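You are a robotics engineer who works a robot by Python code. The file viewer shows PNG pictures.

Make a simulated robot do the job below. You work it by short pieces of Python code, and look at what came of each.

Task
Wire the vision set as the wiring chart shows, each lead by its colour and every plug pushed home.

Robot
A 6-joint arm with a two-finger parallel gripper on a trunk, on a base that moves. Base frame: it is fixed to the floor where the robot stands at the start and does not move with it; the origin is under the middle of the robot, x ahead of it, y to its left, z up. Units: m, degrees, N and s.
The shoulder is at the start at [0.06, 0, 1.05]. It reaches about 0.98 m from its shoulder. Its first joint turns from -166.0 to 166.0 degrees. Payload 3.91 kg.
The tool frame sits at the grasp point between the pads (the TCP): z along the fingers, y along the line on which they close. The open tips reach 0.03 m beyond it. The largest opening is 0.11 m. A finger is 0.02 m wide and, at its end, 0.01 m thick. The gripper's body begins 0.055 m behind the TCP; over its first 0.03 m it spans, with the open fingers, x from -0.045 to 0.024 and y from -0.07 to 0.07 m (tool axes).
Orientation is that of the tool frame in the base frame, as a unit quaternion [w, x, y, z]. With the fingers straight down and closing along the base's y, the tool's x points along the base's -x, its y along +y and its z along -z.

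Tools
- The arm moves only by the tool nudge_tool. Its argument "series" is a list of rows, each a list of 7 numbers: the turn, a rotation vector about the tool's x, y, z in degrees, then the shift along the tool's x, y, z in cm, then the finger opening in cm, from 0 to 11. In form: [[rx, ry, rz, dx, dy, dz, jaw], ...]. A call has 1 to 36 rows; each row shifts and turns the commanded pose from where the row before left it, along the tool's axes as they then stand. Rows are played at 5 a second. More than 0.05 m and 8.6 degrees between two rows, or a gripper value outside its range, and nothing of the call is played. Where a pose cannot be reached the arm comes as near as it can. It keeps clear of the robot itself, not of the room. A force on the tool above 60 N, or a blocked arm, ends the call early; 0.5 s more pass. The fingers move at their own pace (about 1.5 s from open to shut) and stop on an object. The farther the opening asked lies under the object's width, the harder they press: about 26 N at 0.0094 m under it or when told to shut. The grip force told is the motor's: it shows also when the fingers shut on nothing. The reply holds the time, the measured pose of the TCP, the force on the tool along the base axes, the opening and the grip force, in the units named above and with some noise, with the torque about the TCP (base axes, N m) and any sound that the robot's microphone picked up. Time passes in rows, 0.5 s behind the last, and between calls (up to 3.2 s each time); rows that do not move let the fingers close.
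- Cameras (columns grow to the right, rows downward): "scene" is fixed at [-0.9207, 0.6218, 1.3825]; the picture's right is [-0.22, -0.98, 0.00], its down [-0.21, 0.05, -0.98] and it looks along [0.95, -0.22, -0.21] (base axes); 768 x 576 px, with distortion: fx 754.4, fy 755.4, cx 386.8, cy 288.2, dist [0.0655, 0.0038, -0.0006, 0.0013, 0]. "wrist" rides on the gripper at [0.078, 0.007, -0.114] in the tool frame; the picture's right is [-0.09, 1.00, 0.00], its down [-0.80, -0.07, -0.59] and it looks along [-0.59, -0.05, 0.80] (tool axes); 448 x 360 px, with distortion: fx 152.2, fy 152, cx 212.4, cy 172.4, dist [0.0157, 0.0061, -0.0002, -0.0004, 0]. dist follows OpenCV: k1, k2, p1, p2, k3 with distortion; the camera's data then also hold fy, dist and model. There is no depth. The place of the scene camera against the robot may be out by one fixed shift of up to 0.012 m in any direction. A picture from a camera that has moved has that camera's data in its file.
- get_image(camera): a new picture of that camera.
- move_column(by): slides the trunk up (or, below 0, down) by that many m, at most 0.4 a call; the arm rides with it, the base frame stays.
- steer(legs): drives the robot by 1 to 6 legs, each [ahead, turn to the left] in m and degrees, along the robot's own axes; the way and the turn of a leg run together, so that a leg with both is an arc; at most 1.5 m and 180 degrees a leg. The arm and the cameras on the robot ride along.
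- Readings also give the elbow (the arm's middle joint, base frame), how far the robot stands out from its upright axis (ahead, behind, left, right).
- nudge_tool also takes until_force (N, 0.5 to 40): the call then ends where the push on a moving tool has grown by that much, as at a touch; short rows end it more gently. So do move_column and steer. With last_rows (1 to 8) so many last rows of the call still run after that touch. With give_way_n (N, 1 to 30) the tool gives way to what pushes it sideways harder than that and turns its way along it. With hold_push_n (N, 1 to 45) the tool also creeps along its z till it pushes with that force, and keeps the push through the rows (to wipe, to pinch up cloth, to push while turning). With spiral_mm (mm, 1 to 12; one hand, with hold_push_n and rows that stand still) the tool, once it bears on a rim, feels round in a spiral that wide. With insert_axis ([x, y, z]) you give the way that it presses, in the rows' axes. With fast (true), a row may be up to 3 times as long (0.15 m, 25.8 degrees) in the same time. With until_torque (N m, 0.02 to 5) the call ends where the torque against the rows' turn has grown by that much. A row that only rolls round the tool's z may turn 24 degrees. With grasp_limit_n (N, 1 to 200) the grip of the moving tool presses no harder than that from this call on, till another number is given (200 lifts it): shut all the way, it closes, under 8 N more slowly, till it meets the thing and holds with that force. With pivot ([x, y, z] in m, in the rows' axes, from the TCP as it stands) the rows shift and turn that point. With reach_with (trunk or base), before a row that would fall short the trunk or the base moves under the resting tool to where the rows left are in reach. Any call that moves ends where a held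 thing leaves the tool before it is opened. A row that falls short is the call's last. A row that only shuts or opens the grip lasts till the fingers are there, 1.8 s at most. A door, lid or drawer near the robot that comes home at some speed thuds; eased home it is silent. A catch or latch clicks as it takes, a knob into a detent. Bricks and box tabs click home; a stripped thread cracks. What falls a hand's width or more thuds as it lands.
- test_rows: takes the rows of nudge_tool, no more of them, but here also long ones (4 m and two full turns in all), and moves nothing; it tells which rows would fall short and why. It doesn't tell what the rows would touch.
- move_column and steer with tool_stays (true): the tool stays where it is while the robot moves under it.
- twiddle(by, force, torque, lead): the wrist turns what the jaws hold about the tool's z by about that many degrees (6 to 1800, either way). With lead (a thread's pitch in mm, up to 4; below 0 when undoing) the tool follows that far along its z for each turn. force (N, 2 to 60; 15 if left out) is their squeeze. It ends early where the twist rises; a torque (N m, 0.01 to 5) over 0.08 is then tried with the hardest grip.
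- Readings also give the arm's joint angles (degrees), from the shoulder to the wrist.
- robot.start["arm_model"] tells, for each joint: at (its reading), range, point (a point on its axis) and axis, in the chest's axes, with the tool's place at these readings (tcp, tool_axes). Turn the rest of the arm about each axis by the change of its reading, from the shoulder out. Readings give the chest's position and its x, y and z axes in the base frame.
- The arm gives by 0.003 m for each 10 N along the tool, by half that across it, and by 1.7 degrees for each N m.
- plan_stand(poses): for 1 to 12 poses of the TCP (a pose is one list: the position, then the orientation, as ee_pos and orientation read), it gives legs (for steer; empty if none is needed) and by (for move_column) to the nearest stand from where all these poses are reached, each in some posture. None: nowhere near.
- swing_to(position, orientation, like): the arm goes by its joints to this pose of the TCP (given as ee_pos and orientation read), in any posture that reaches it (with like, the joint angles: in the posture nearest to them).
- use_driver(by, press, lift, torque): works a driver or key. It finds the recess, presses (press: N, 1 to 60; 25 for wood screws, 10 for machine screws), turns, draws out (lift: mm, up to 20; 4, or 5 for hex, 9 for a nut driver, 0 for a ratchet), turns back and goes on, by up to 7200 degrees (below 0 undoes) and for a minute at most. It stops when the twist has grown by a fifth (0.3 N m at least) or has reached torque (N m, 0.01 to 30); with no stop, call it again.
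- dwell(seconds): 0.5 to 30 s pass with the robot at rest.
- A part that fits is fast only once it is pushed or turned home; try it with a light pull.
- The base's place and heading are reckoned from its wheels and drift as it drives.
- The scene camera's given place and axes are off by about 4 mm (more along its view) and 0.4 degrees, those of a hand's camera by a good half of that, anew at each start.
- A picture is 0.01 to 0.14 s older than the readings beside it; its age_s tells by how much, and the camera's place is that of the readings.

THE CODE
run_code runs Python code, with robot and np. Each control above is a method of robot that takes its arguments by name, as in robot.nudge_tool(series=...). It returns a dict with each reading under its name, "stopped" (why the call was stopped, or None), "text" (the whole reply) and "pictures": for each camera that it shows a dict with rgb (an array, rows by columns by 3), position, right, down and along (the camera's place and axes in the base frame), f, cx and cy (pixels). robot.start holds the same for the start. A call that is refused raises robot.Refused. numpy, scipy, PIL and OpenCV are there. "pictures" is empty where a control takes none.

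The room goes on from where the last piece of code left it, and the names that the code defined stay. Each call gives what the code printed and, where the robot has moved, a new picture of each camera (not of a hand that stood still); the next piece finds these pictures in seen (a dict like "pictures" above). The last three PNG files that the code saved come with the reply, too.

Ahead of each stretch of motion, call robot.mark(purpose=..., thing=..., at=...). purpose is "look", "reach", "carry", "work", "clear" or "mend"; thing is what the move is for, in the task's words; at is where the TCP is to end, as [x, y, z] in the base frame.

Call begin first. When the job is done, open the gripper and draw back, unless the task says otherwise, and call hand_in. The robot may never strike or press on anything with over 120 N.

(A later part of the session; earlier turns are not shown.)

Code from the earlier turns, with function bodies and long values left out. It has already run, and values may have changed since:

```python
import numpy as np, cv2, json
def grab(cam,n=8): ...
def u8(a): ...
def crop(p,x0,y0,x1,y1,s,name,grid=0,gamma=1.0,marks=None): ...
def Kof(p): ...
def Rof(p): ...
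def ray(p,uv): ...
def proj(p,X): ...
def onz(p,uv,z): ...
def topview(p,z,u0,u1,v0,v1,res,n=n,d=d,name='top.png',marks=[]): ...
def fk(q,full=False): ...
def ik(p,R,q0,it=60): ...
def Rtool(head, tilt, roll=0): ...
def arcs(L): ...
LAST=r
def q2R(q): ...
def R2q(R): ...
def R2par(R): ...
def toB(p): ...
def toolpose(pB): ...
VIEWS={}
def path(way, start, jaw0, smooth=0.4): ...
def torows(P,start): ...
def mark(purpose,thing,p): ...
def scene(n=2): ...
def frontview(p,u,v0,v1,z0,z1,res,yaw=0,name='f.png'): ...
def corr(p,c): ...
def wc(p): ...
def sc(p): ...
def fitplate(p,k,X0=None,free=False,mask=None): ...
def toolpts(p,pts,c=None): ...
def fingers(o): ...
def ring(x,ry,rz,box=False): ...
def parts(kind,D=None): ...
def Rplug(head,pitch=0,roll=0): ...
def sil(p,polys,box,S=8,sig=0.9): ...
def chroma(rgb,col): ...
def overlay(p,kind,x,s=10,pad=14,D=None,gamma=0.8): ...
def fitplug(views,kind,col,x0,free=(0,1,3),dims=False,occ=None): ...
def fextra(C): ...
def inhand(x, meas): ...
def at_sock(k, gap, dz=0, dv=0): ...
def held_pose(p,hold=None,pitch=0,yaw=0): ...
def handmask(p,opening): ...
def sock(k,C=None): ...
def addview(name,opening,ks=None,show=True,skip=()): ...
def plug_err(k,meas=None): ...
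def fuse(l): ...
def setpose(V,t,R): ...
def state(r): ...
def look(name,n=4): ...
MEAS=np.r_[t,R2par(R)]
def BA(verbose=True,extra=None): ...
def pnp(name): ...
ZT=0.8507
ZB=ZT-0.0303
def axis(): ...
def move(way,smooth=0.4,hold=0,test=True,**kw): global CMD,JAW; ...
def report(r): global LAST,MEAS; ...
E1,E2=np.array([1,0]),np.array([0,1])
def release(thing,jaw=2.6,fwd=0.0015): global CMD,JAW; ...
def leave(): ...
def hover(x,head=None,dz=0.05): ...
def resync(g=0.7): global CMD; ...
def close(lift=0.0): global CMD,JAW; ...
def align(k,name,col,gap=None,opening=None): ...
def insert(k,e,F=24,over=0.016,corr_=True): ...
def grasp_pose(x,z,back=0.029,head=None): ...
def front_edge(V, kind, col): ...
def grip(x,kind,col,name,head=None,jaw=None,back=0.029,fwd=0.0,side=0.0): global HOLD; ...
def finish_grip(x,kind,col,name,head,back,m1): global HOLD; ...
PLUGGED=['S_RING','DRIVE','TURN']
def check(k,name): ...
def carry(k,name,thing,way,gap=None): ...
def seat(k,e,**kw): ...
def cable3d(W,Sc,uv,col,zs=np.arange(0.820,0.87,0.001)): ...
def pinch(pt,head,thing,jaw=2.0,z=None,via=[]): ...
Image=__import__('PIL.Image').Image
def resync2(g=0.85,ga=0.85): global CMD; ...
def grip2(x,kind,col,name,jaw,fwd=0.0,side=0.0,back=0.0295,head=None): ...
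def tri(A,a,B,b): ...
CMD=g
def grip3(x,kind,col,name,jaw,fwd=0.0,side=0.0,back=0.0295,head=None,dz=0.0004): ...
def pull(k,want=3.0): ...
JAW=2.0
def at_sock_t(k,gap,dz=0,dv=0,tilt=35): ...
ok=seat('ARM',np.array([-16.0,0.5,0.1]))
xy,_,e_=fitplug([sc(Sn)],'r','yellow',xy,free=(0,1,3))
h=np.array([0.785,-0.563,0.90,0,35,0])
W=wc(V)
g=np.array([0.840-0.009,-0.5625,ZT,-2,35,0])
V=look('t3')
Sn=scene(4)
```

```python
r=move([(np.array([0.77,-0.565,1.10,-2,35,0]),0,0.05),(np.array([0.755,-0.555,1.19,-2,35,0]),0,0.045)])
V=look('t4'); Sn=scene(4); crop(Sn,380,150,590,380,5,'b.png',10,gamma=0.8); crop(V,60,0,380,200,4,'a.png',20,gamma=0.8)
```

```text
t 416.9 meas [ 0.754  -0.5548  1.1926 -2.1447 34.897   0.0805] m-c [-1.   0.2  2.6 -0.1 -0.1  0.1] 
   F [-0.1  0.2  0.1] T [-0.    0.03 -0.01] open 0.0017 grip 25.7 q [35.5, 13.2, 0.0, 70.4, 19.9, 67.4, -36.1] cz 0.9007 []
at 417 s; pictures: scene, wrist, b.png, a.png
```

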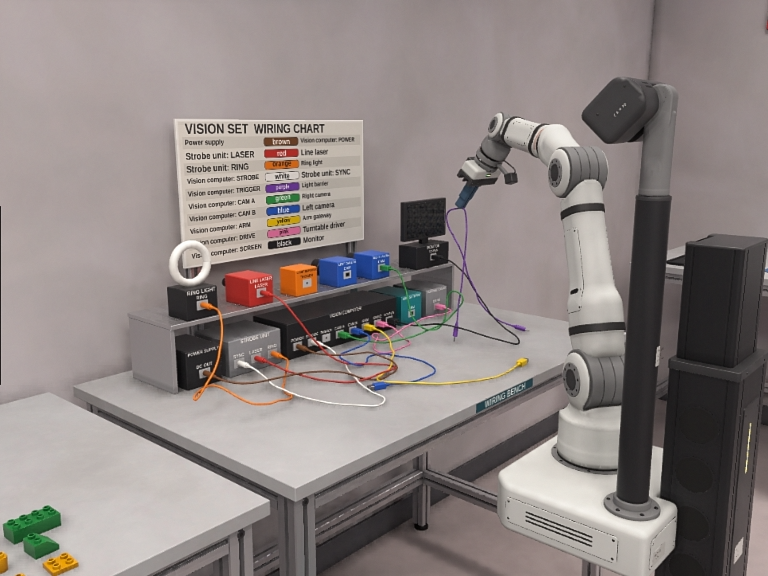

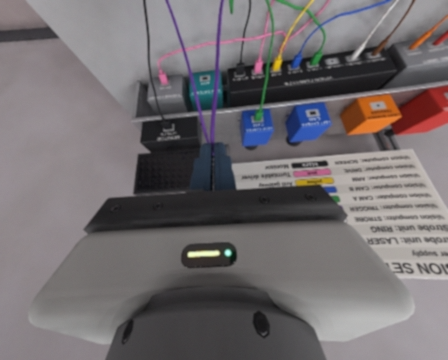

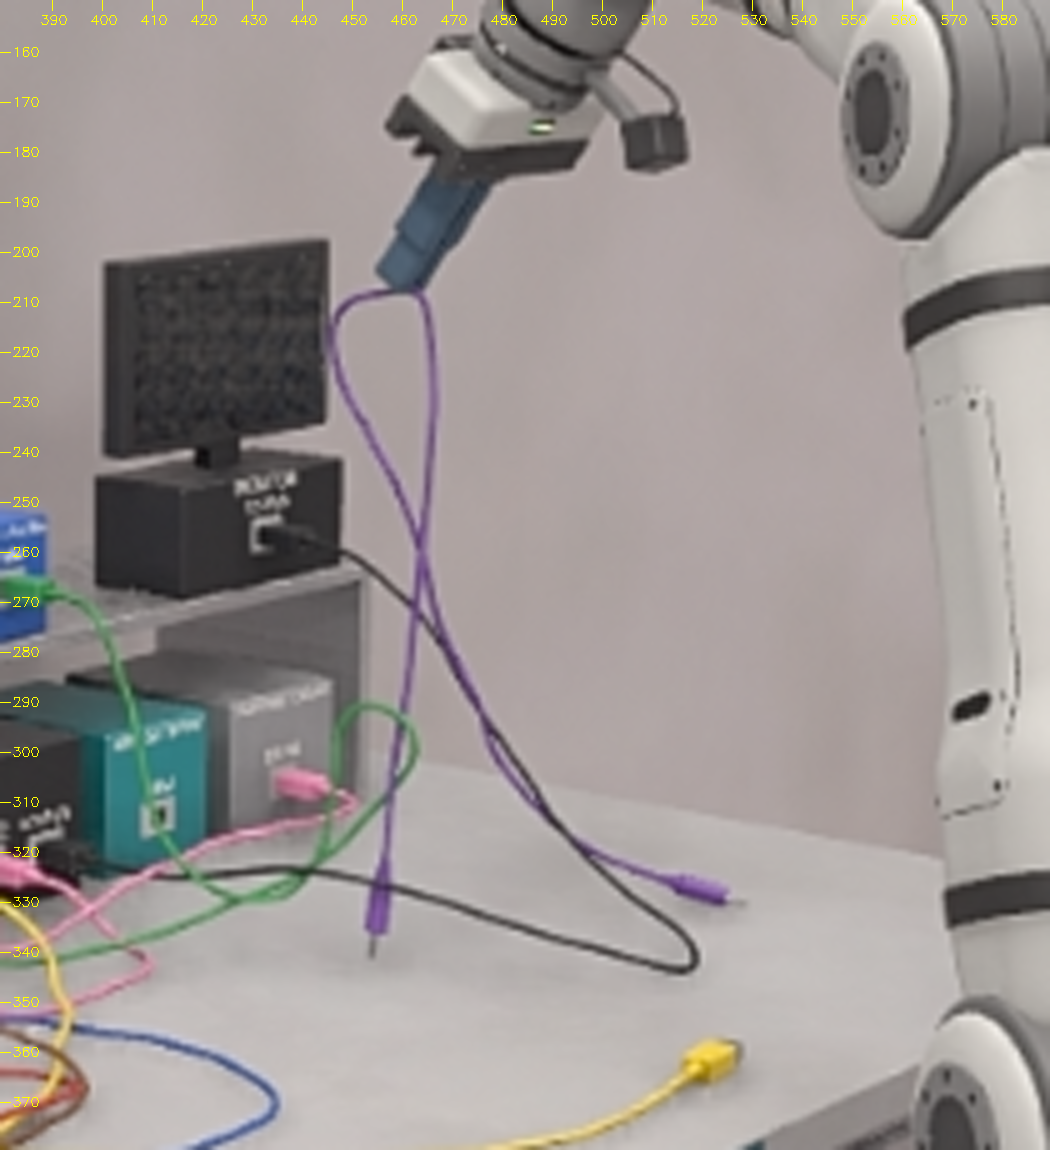

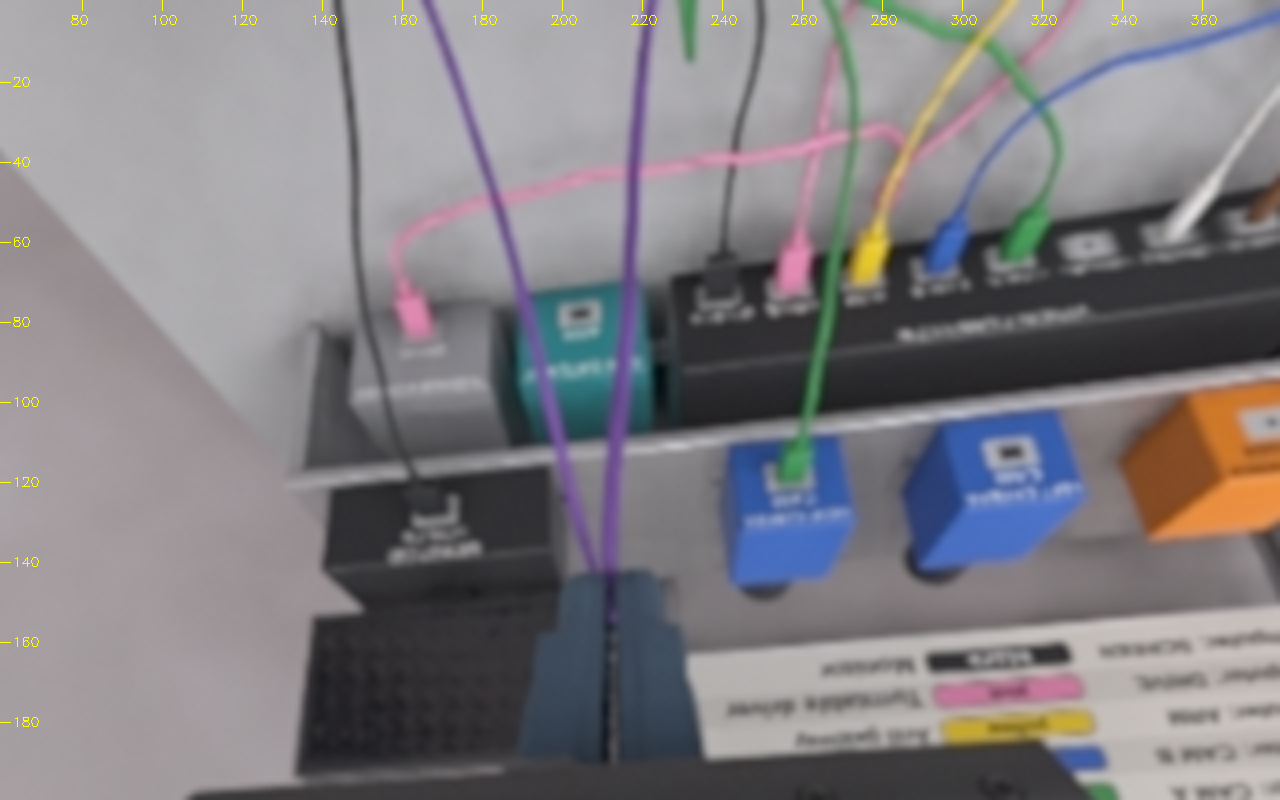

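```python
mark('work','purple lead',np.array([0.73,-0.55,1.37,0,35,0]))
r=move([(np.array([0.745,-0.555,1.28,-2,35,0]),0,0.05),(np.array([0.73,-0.55,1.365,-2,35,0]),0,0.045)])
V=look('t5'); Sn=scene(4); crop(Sn,380,100,590,380,4,'b.png',10,gamma=0.8); crop(V,60,0,380,200,4,'a.png',20,gamma=0.8)
```

```text
Traceback (most recent call last):
  File "code135", line 2, in <module>
    r=move([(np.array([0.745,-0.555,1.28,-2,35,0]),0,0.05),(np.array([0.73,-0.55,1.365,-2,35,0]),0,0.045)])
  File "code23", line 11, in move
    if 'every row is in reach' not in t['text']: raise Exception(t['text'])
                                                 ^^^^^^^^^^^^^^^^^^^^^^^^^^
Exception: would fall short: row 19, 20 (row 19: the arm is stretched; short by 0.01 m and 0.0 degrees; the last pose is in reach with the trunk moved by 0.1 m; with reach_with the robot looks for a place from which the rows are in reach)
at 417 s; pictures: scene, wrist
```

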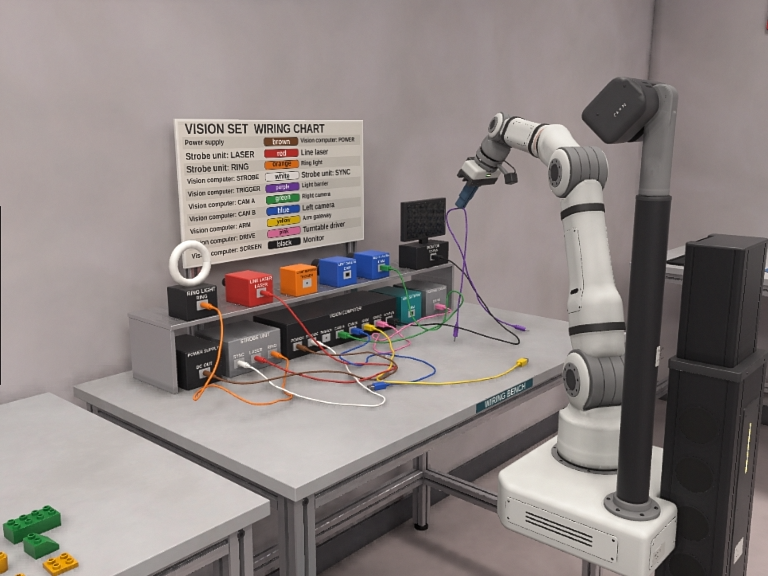

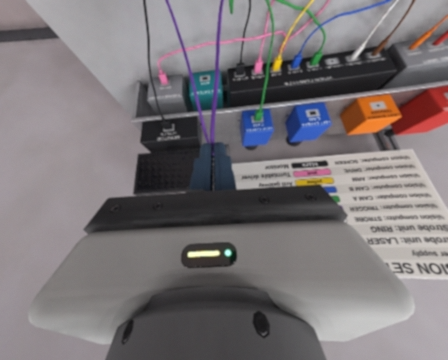

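```python
mark('work','purple lead',np.array([0.695,-0.535,1.36,0,35,0]))
r=move([(np.array([0.735,-0.55,1.28,-2,38,0]),0,0.05),(np.array([0.695,-0.535,1.36,-2,42,0]),0,0.045)])
V=look('t5'); Sn=scene(4); crop(Sn,380,100,590,380,4,'b.png',10,gamma=0.8); crop(V,60,0,380,200,4,'a.png',20,gamma=0.8)
```

```text
t 421.8 meas [ 0.6957 -0.5346  1.3602 -2.1002 41.5789 -0.062 ] m-c [ 0.7  0.4  0.2 -0.1 -0.4 -0.1] 
   F [-0.  -0.9 -0.4] T [-0.01  0.03  0.02] open 0.0017 grip 26.1 q [39.3, 12.9, 0.0, 44.5, 23.6, 87.5, -30.6] cz 0.9007 []
at 422 s; pictures: scene, wrist, b.png, a.png
```

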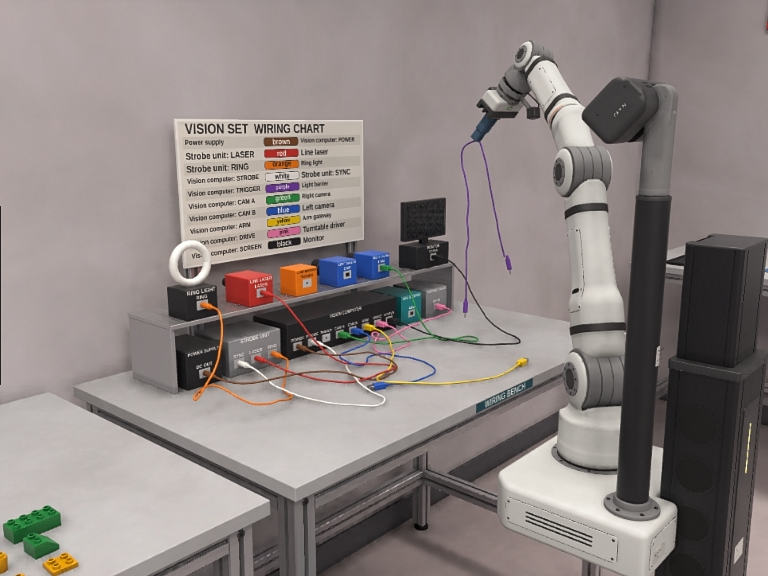

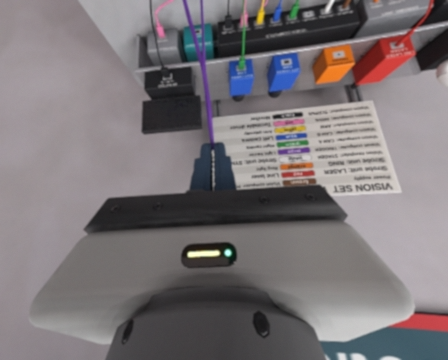

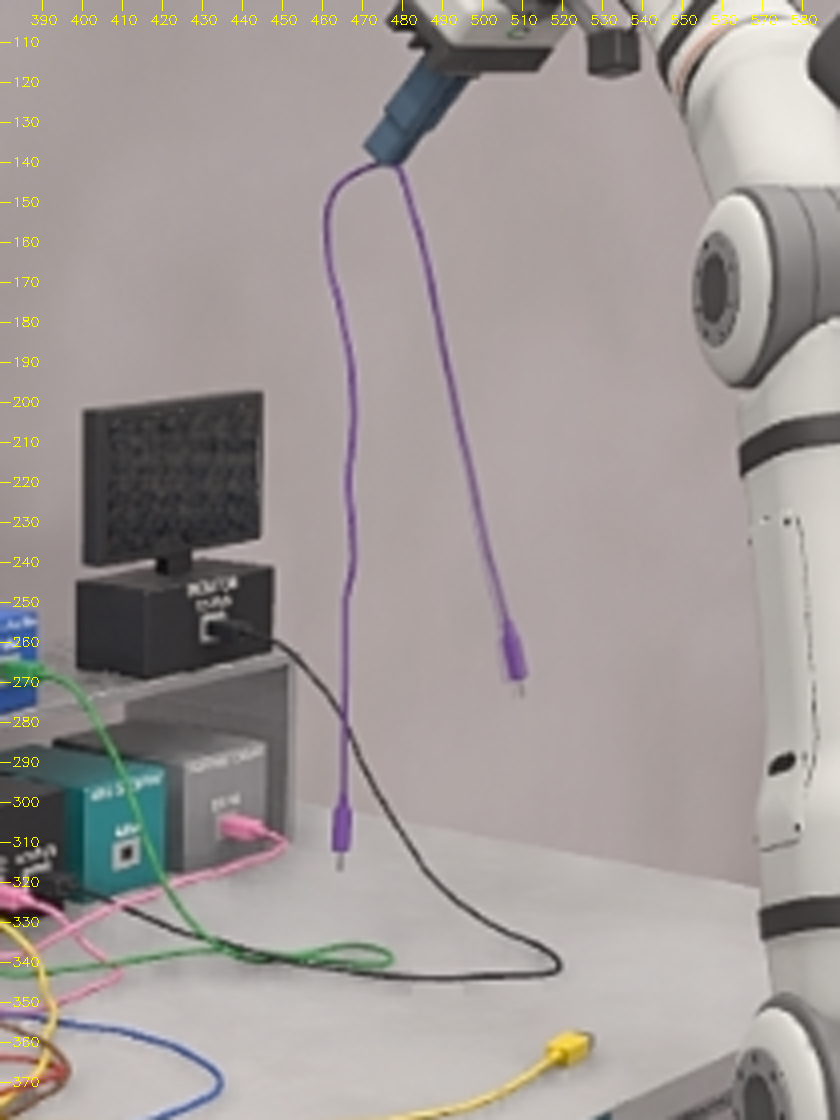

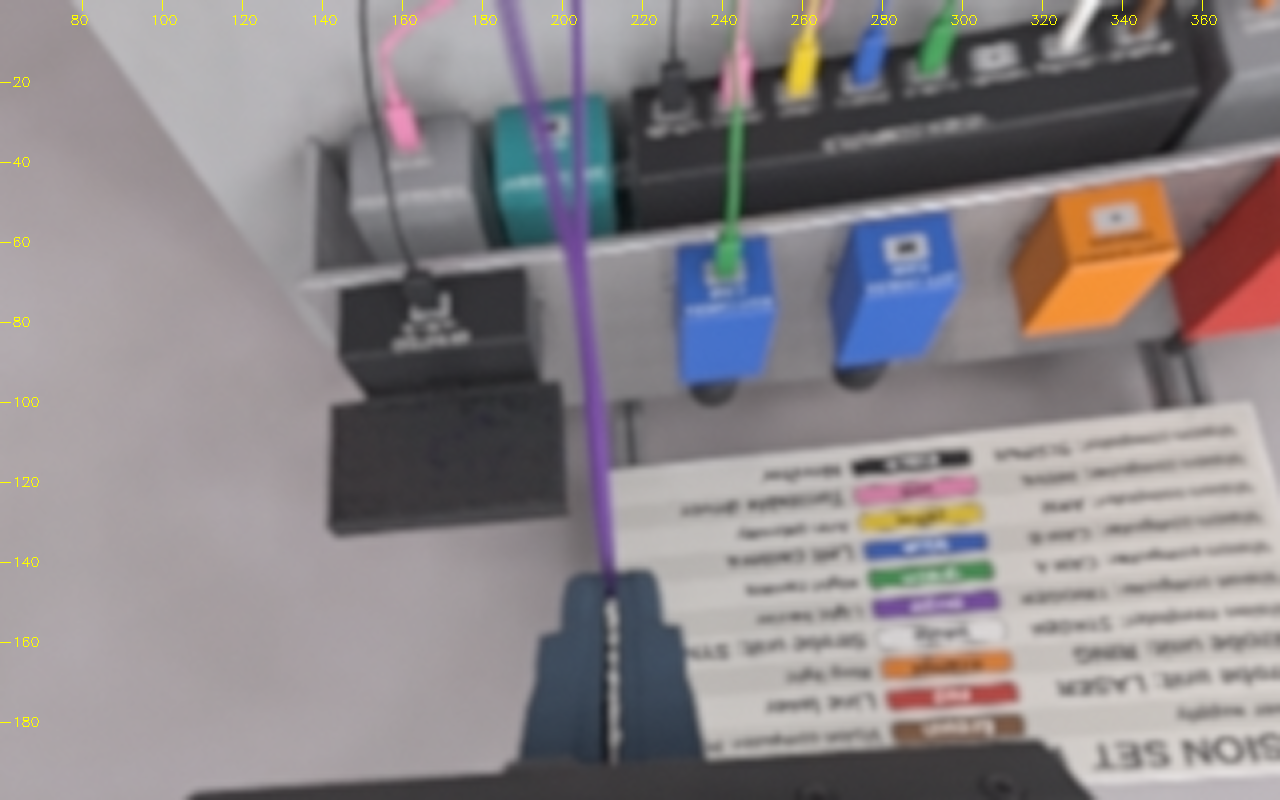

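```python
q=np.array([0.525,-0.825,0.862,-2,35,0]); mark('carry','purple lead',q)
way=[(np.array([0.63,-0.40,1.355,-2,42,0]),0,0.07),(np.array([0.595,-0.335,1.325,-2,41,0]),0,0.05)]
r=move(way,smooth=0.8)
Sn=scene(1); crop(Sn,380,100,590,400,4,'b.png',10,gamma=0.8)
```

```text
Traceback (most recent call last):
  File "code137", line 3, in <module>
    r=move(way,smooth=0.8)
  File "code23", line 11, in move
    if 'every row is in reach' not in t['text']: raise Exception(t['text'])
                                                 ^^^^^^^^^^^^^^^^^^^^^^^^^^
Exception: would fall short: row 20, 21, 22 (row 20: the arm would meet the robot's body; short by 0.005 m and 0.0 degrees; the last pose is in reach with the trunk moved by -0.05 m; with reach_with the robot looks for a place from which the rows are in reach)
at 422 s; pictures: scene, wrist
```

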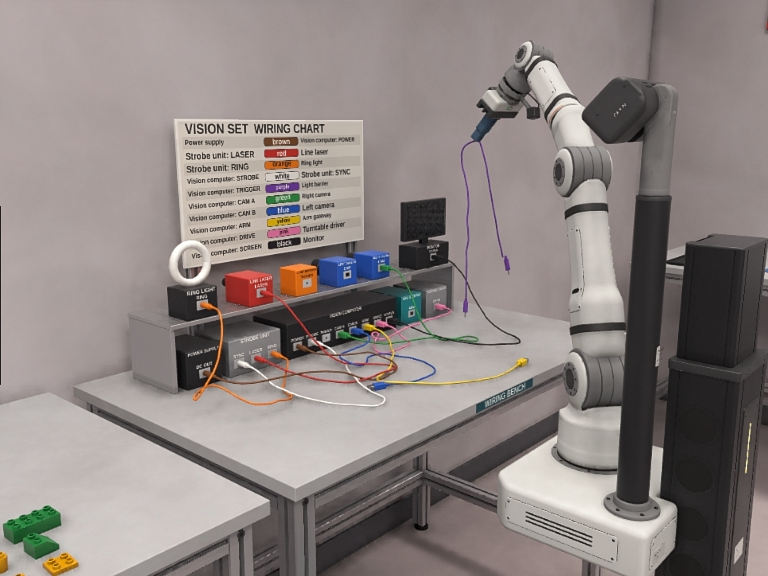

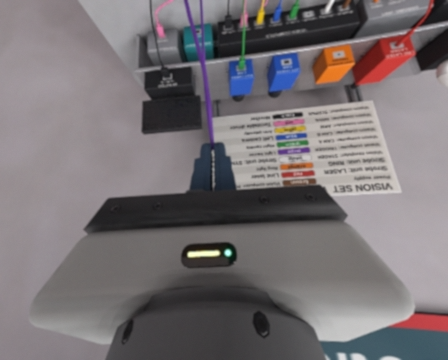

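```python
way=[(np.array([0.645,-0.42,1.345,-2,35,0]),0,0.07),(np.array([0.612,-0.345,1.315,-2,31,0]),0,0.05),
(np.array([0.600,-0.385,1.285,-2,31,0]),0,0.06),(np.array([0.585,-0.46,1.235,-2,32,0]),0,0.08),(np.array([0.565,-0.55,1.165,-2,33,0]),0,0.09),(np.array([0.545,-0.675,1.055,-2,34,0]),0,0.09),(np.array([0.53,-0.775,0.945,-2,35,0]),0,0.09),(np.array([0.525,-0.825,0.862,-2,35,0]),0,0.06)]
P=path(way,CMD,JAW,0.8); print(len(P))
t=robot.test_rows(series=torows(P[1::2][:36],CMD)); print(t['text'])
t=robot.test_rows(series=torows(np.vstack([P[2::3],P[-1:]])[:36],CMD)); print(t['text'])
```

```text
64
every row is in reach
every row is in reach
at 425 s; pictures: scene, wrist
```

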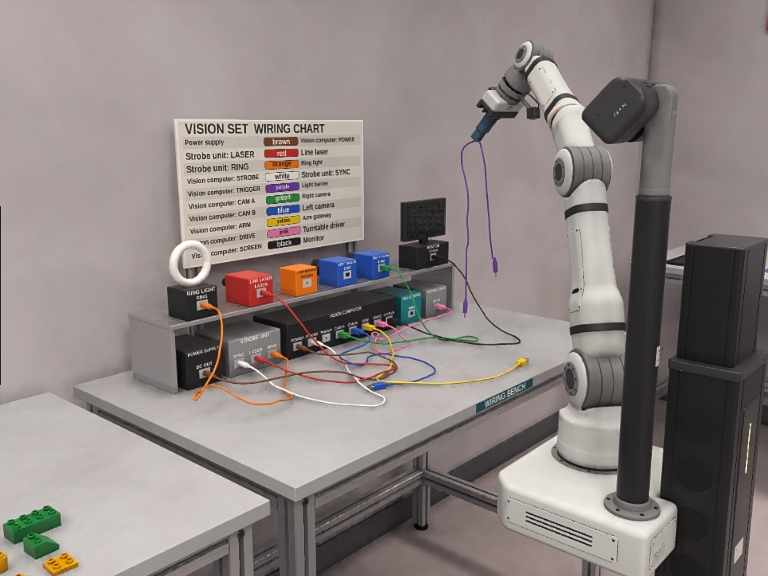

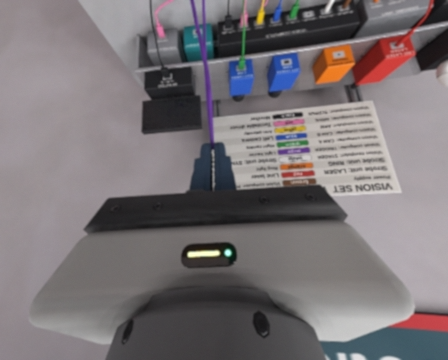

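```python
mark('carry','purple lead',way[-1][0])
r=move(way[:4],smooth=0.8)
Sn=scene(1); crop(Sn,380,130,590,400,4,'b.png',10,gamma=0.8)
```

```text
t 432.1 meas [ 0.5855 -0.4596  1.2367 -1.8043 32.0679  0.0879] m-c [0.5 0.4 1.7 0.2 0.1 0.1] 
   F [-0.3 -1.  -0.5] T [-0.04  0.01  0.02] open 0.0017 grip 26.1 q [38.4, -12.3, 0.0, 90.9, 19.1, 75.5, -37.0] cz 0.9007 []
at 432 s; pictures: scene, wrist, b.png
```

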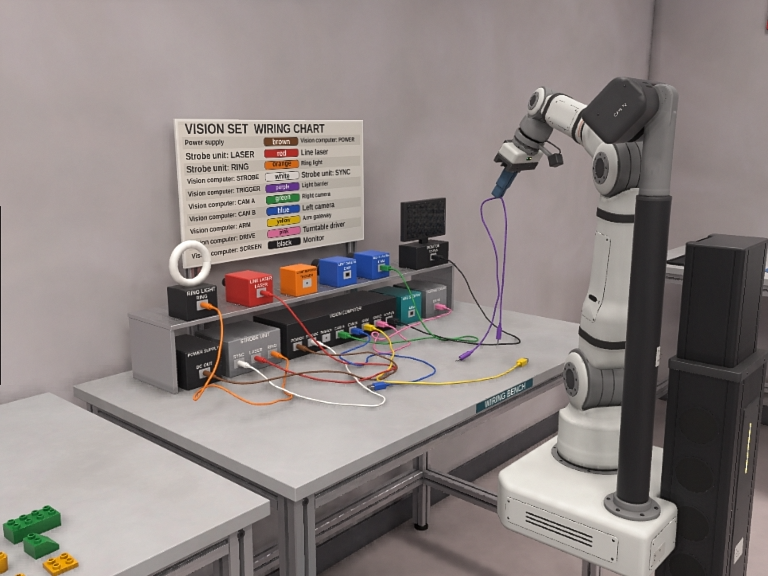

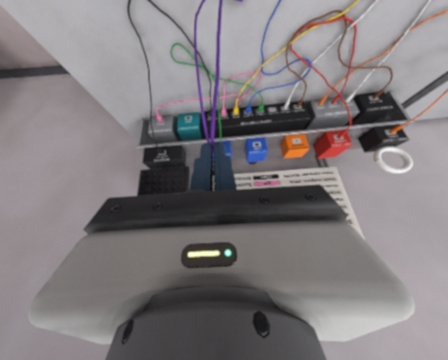

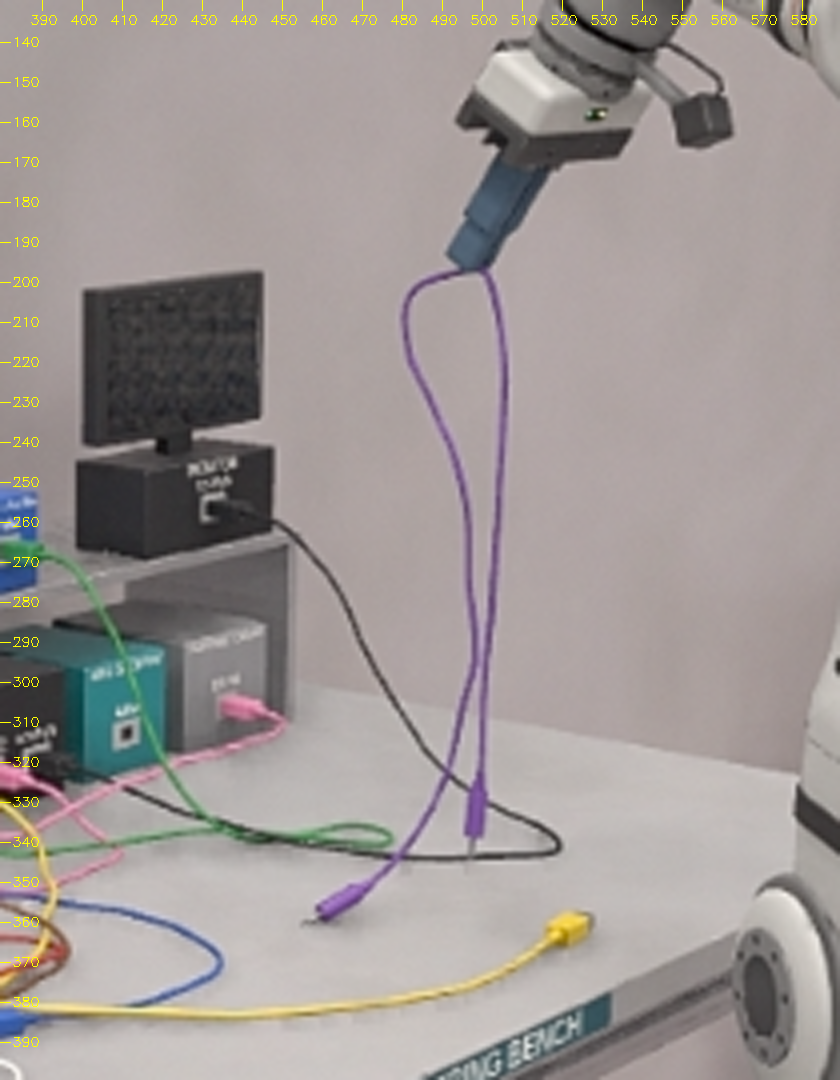

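```python
r=move(way[4:],smooth=0.6)
V=look('t6'); Sn=scene(6); crop(Sn,400,280,620,400,7,'b.png',10,gamma=0.8)
```

```text
t 442.8 meas [ 0.5252 -0.8238  0.8623 -2.2859 35.0406 -0.0957] m-c [ 0.2  1.2  0.3 -0.3  0.  -0.1] 
   F [-0.  -0.2  0.4] T [-0.03  0.03 -0.01] open 0.0017 grip 25.8 q [72.9, 33.9, 0.0, 91.1, 44.1, 51.1, -97.9] cz 0.9007 []
at 443 s; pictures: scene, wrist, b.png
```

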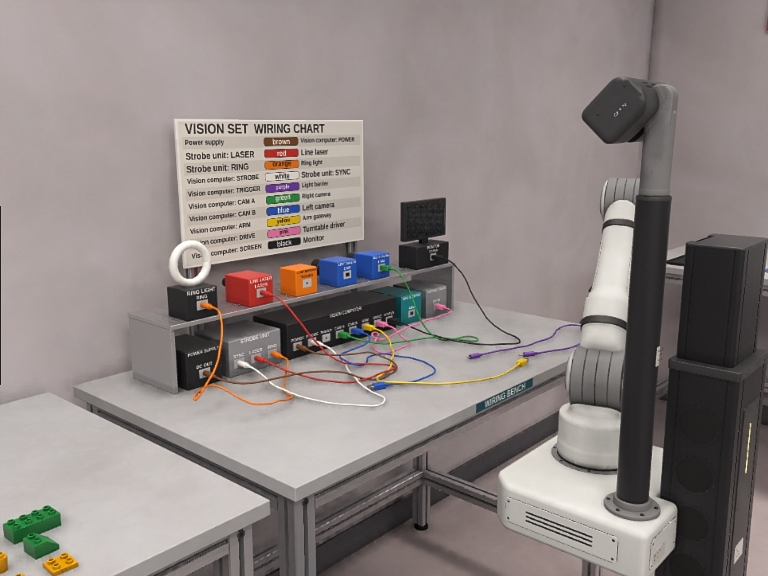

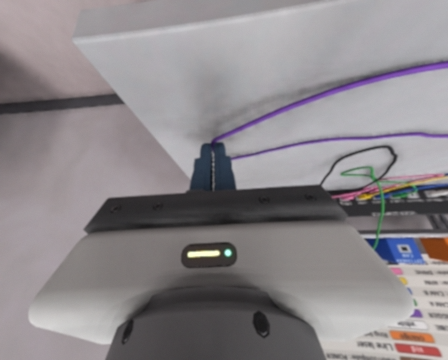

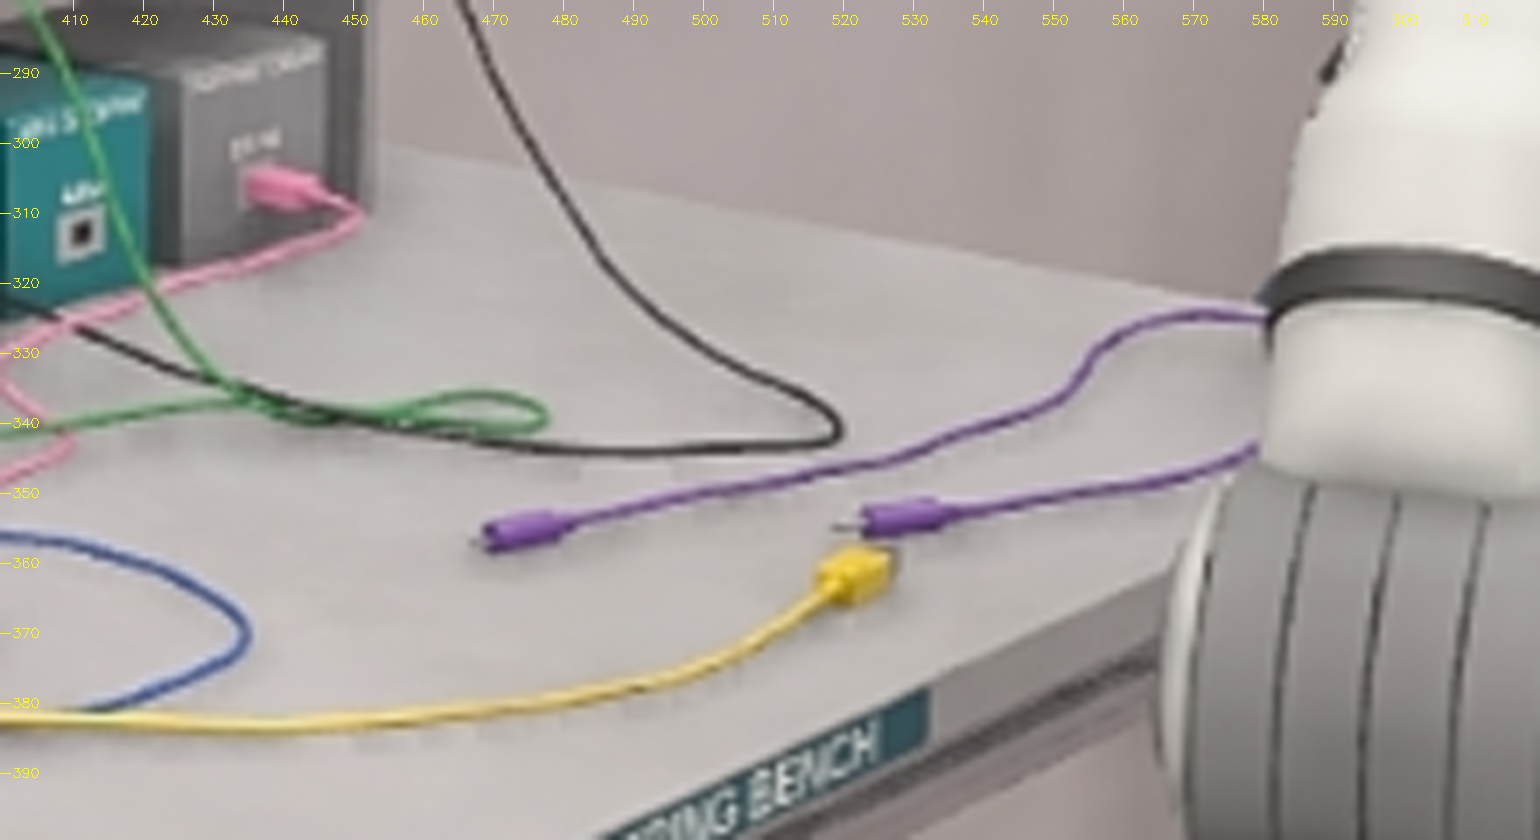

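```python
mark('clear','purple lead',CMD)
r=robot.nudge_tool(series=torows([np.r_[CMD,1.6]],CMD)); JAW=1.6; report(r)
resync2(0.6,0.4)
xy=np.array([0.512,-0.4645,0.826,-85,0,0]); h=hover(xy)
way=[(CMD+[0,0,0.04,0,0,0],2.8,0.08),(np.array([0.53,-0.66,0.95,-35,35,0]),2.8,0.16),(np.array([0.52,-0.49,0.935,-75,35,0]),2.8,0.14),(h,2.8,0.08)]
P=path(way+[(grasp_pose(xy,ZT),2.8,0.05)],CMD,JAW,0.4); print(len(P))
t=robot.test_rows(series=torows(P[-36:],CMD)); print(t['text'])
```

```text
t 443.4 meas [ 0.5253 -0.8237  0.8617 -1.7368 34.9683 -0.0525] m-c [ 0.3  1.3 -0.3  0.3 -0.  -0.1] 
   F [ 0.3  0.2 -0.1] T [-0.01  0.01 -0.03] open 0.0158 grip 0.1 q [72.9, 34.1, 0.0, 90.9, 43.9, 51.5, -98.2] cz 0.9007 ['mean force: [0.07, -0.11, -0.19]']
26
every row is in reach
at 443 s; pictures: scene, wrist
```

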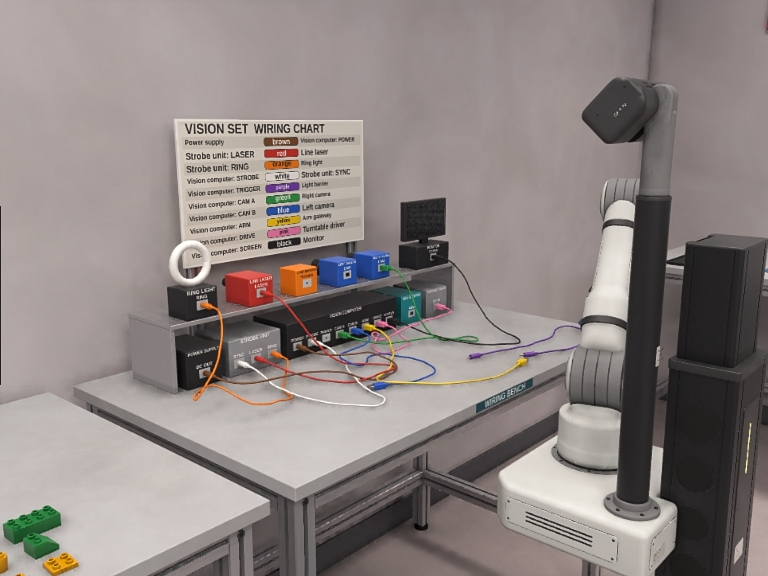

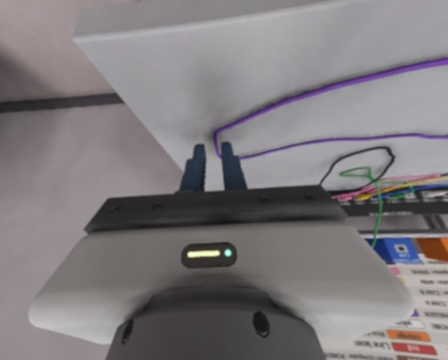

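```python
mark('reach','yellow plug',h)
r=move(way)
V=look('u1'); Sn=scene(6); W=wc(V); S=sc(Sn)
xy,_,e_=fitplug([W],'r','yellow',xy[:4],free=(0,1,3)); print(xy,e_)
Image.fromarray(np.hstack([overlay(W,'r',xy),overlay(S,'r',xy),crop(V,152,60,272,180,4.67,None,gamma=0.7)[:560]])).save('a.png')
topview(S,ZB+0.005,0.42,1.0,-0.88,0.33,0.0007,n=E1,d=E2,name='b.png')
```

```text
t 448.1 meas [  0.5095  -0.4354   0.9027 -84.9781  34.8241  -0.2652] m-c [ 0.   0.2  1.3  0.  -0.2 -0.3] 
   F [1.  0.3 0. ] T [-0.01 -0.01 -0.02] open 0.0277 grip 0.0 q [11.4, -8.6, 0.0, 142.9, -49.0, 46.7, 108.6] cz 0.9007 []
[  0.5142  -0.4638   0.826  -84.137    0.       0.    ] 0.06532891747916289
at 448 s; pictures: scene, wrist, a.png, b.png
```

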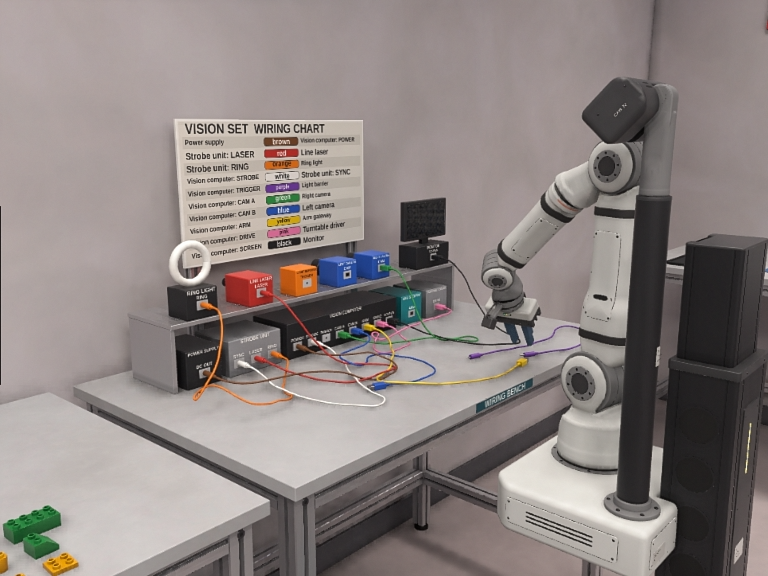

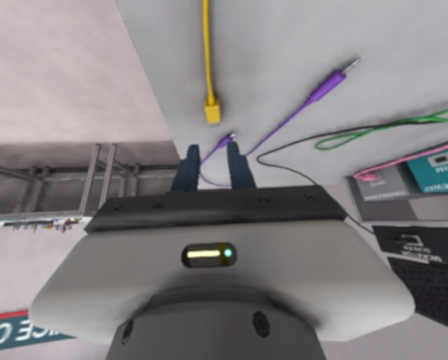

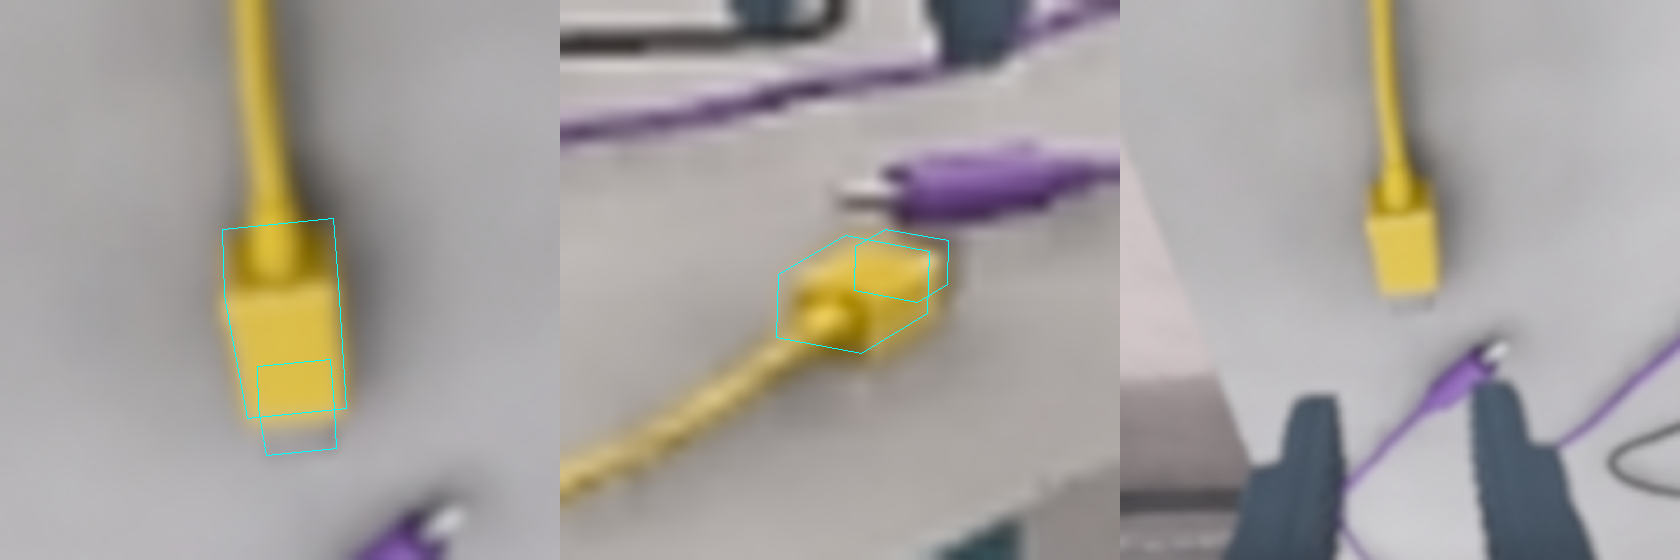

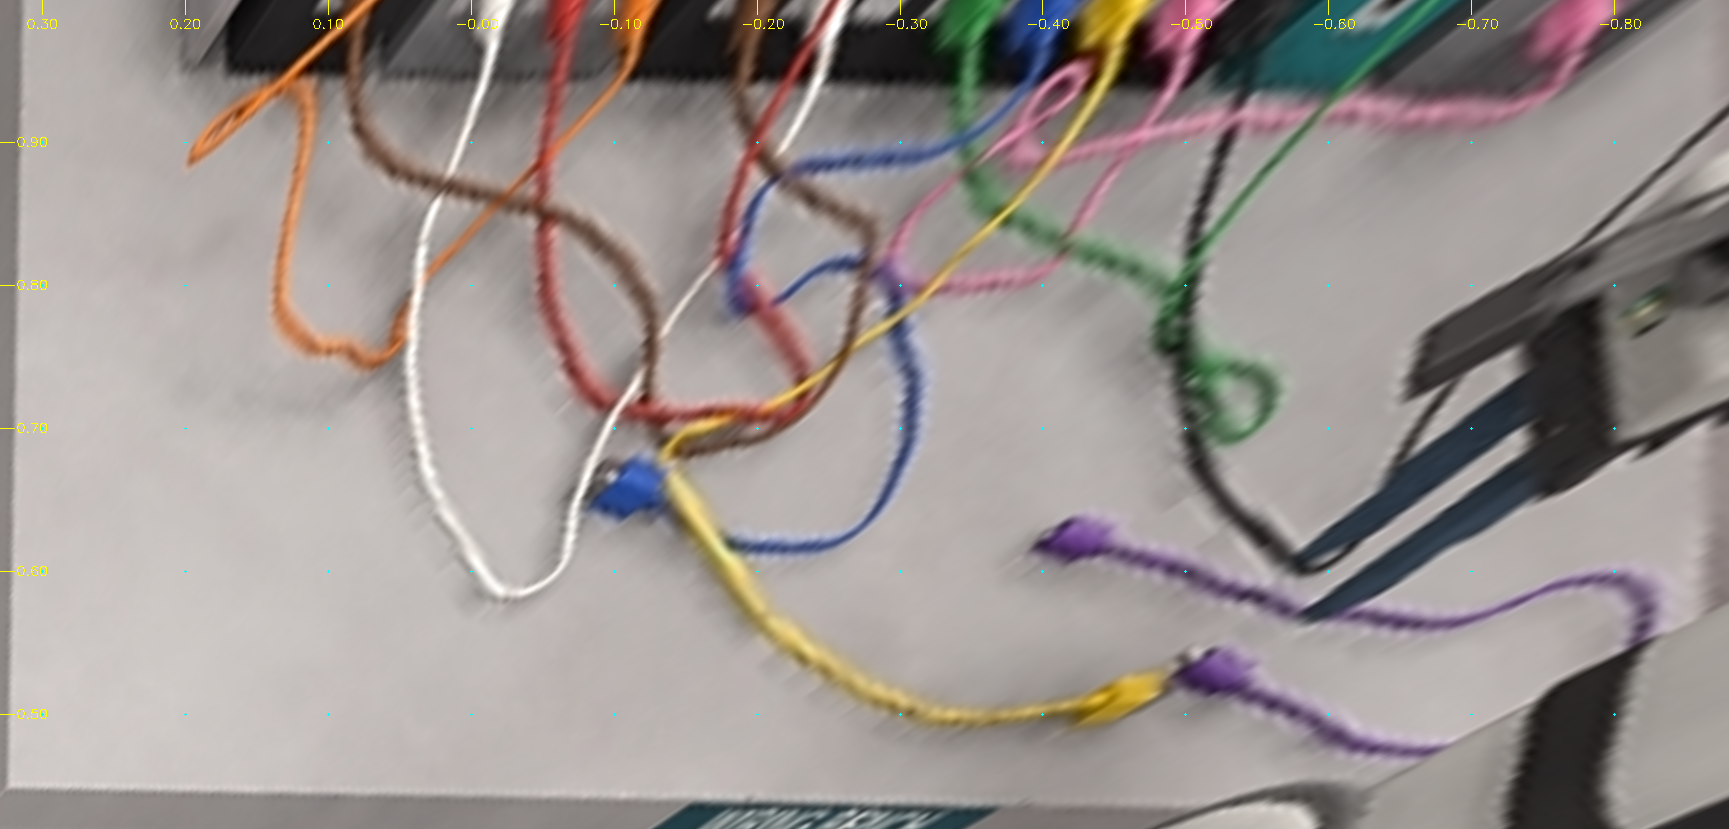

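```python
import inspect
print(CMD,JAW,PLUGGED)
S=scene(4)
topview(S,ZB+0.005,0.42,1.0,-0.88,0.33,0.0007,n=E1,d=E2,name='top.png')
```

```text
[  0.5095  -0.4356   0.9014 -85.      35.       0.    ] 2.7999999999999994 ['S_RING', 'DRIVE', 'TURN', 'SCREEN', 'MON', 'SYNC', 'CAMA', 'RCAM', 'S_LASER', 'STROBE', 'CAMB', 'LASER', 'DC', 'RING', 'POWER', 'ARM']
at 448 s; pictures: top.png
```

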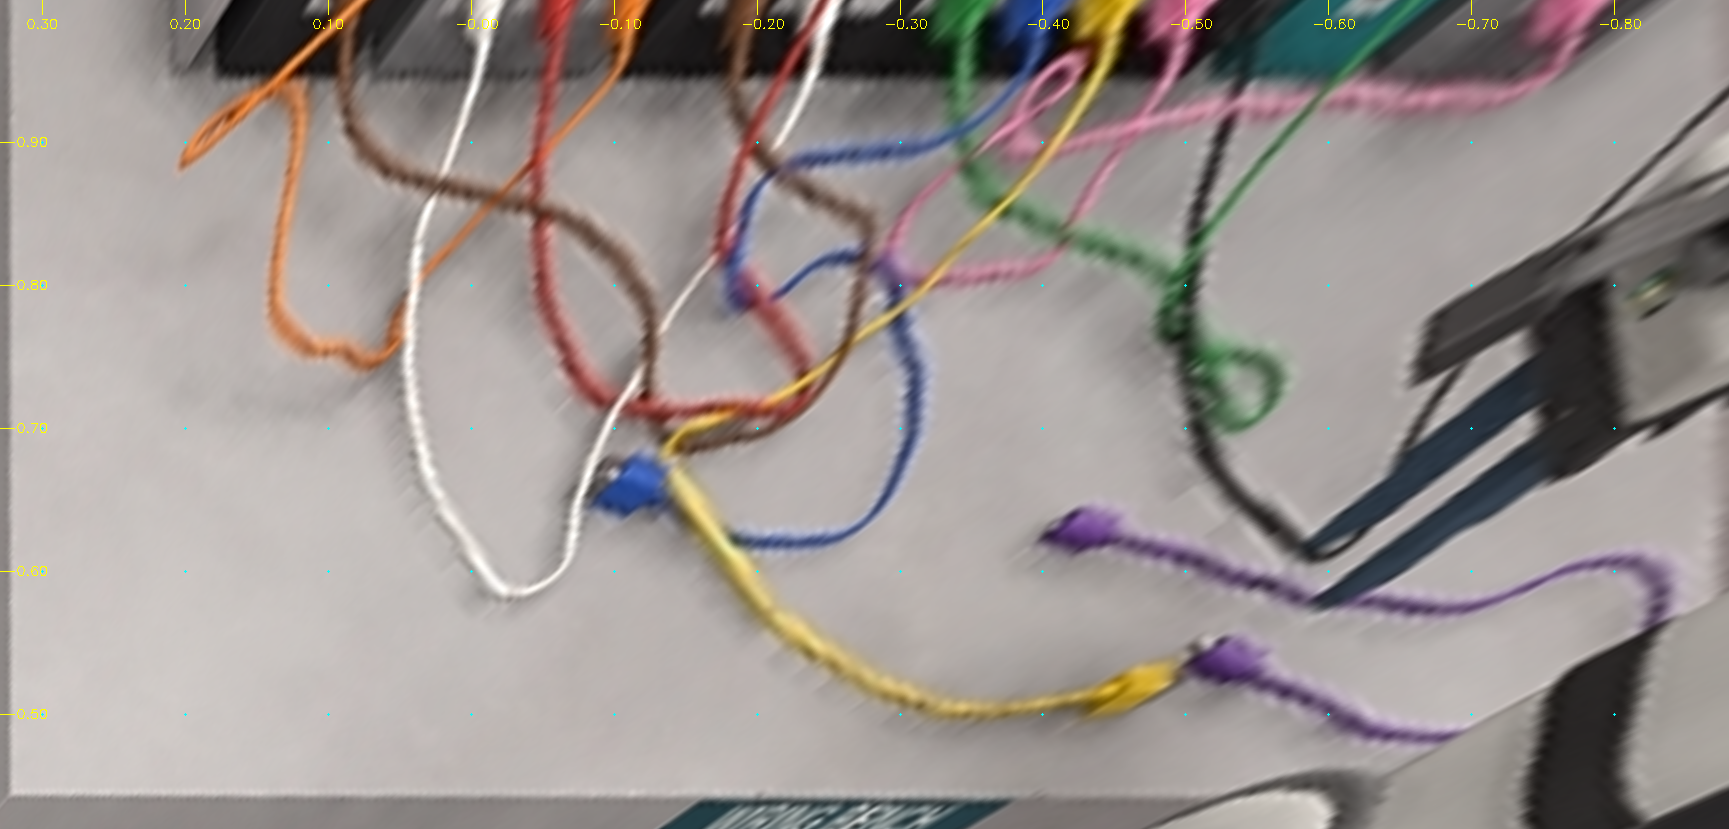

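```python
print(xy, MEAS)
xy2=np.array([0.514,-0.4646,0.826,-84.4])
resync2(0.85,0.8)
grip3(xy2,'r','yellow','u2',2.8,dz=0.0006)
```

```text
[  0.5142  -0.4638   0.826  -84.137    0.       0.    ] [  0.5095  -0.4354   0.9027 -84.9781  34.8241  -0.2652]
t 449.9 meas [  0.5121  -0.4359   0.8511 -84.4573  34.9577  -0.1256] m-c [ 1.  -0.7 -0.2 -0.1 -0.  -0.1] 
   F [0.  0.2 0.2] T [ 0.02 -0.   -0.02] open 0.0277 grip 0.0 q [11.4, -1.3, 0.0, 146.6, -58.9, 39.9, 121.6] cz 0.9007 []
t 451.1 meas [  0.5119  -0.4359   0.8521 -84.4773  34.9558  -0.1783] m-c [ 0.7 -0.6  0.8 -0.1 -0.  -0.2] 
   F [-0.3  0.1 -0.2] T [ 0.01  0.03 -0.01] open 0.015 grip 25.3 q [11.4, -1.4, 0.0, 146.6, -58.7, 40.0, 121.3] cz 0.9007 ['mean force: [-0.19, 0.08, 0.02]']
HOLD [0.029  0.0255]
at 451 s; pictures: scene, wrist, a.png
```

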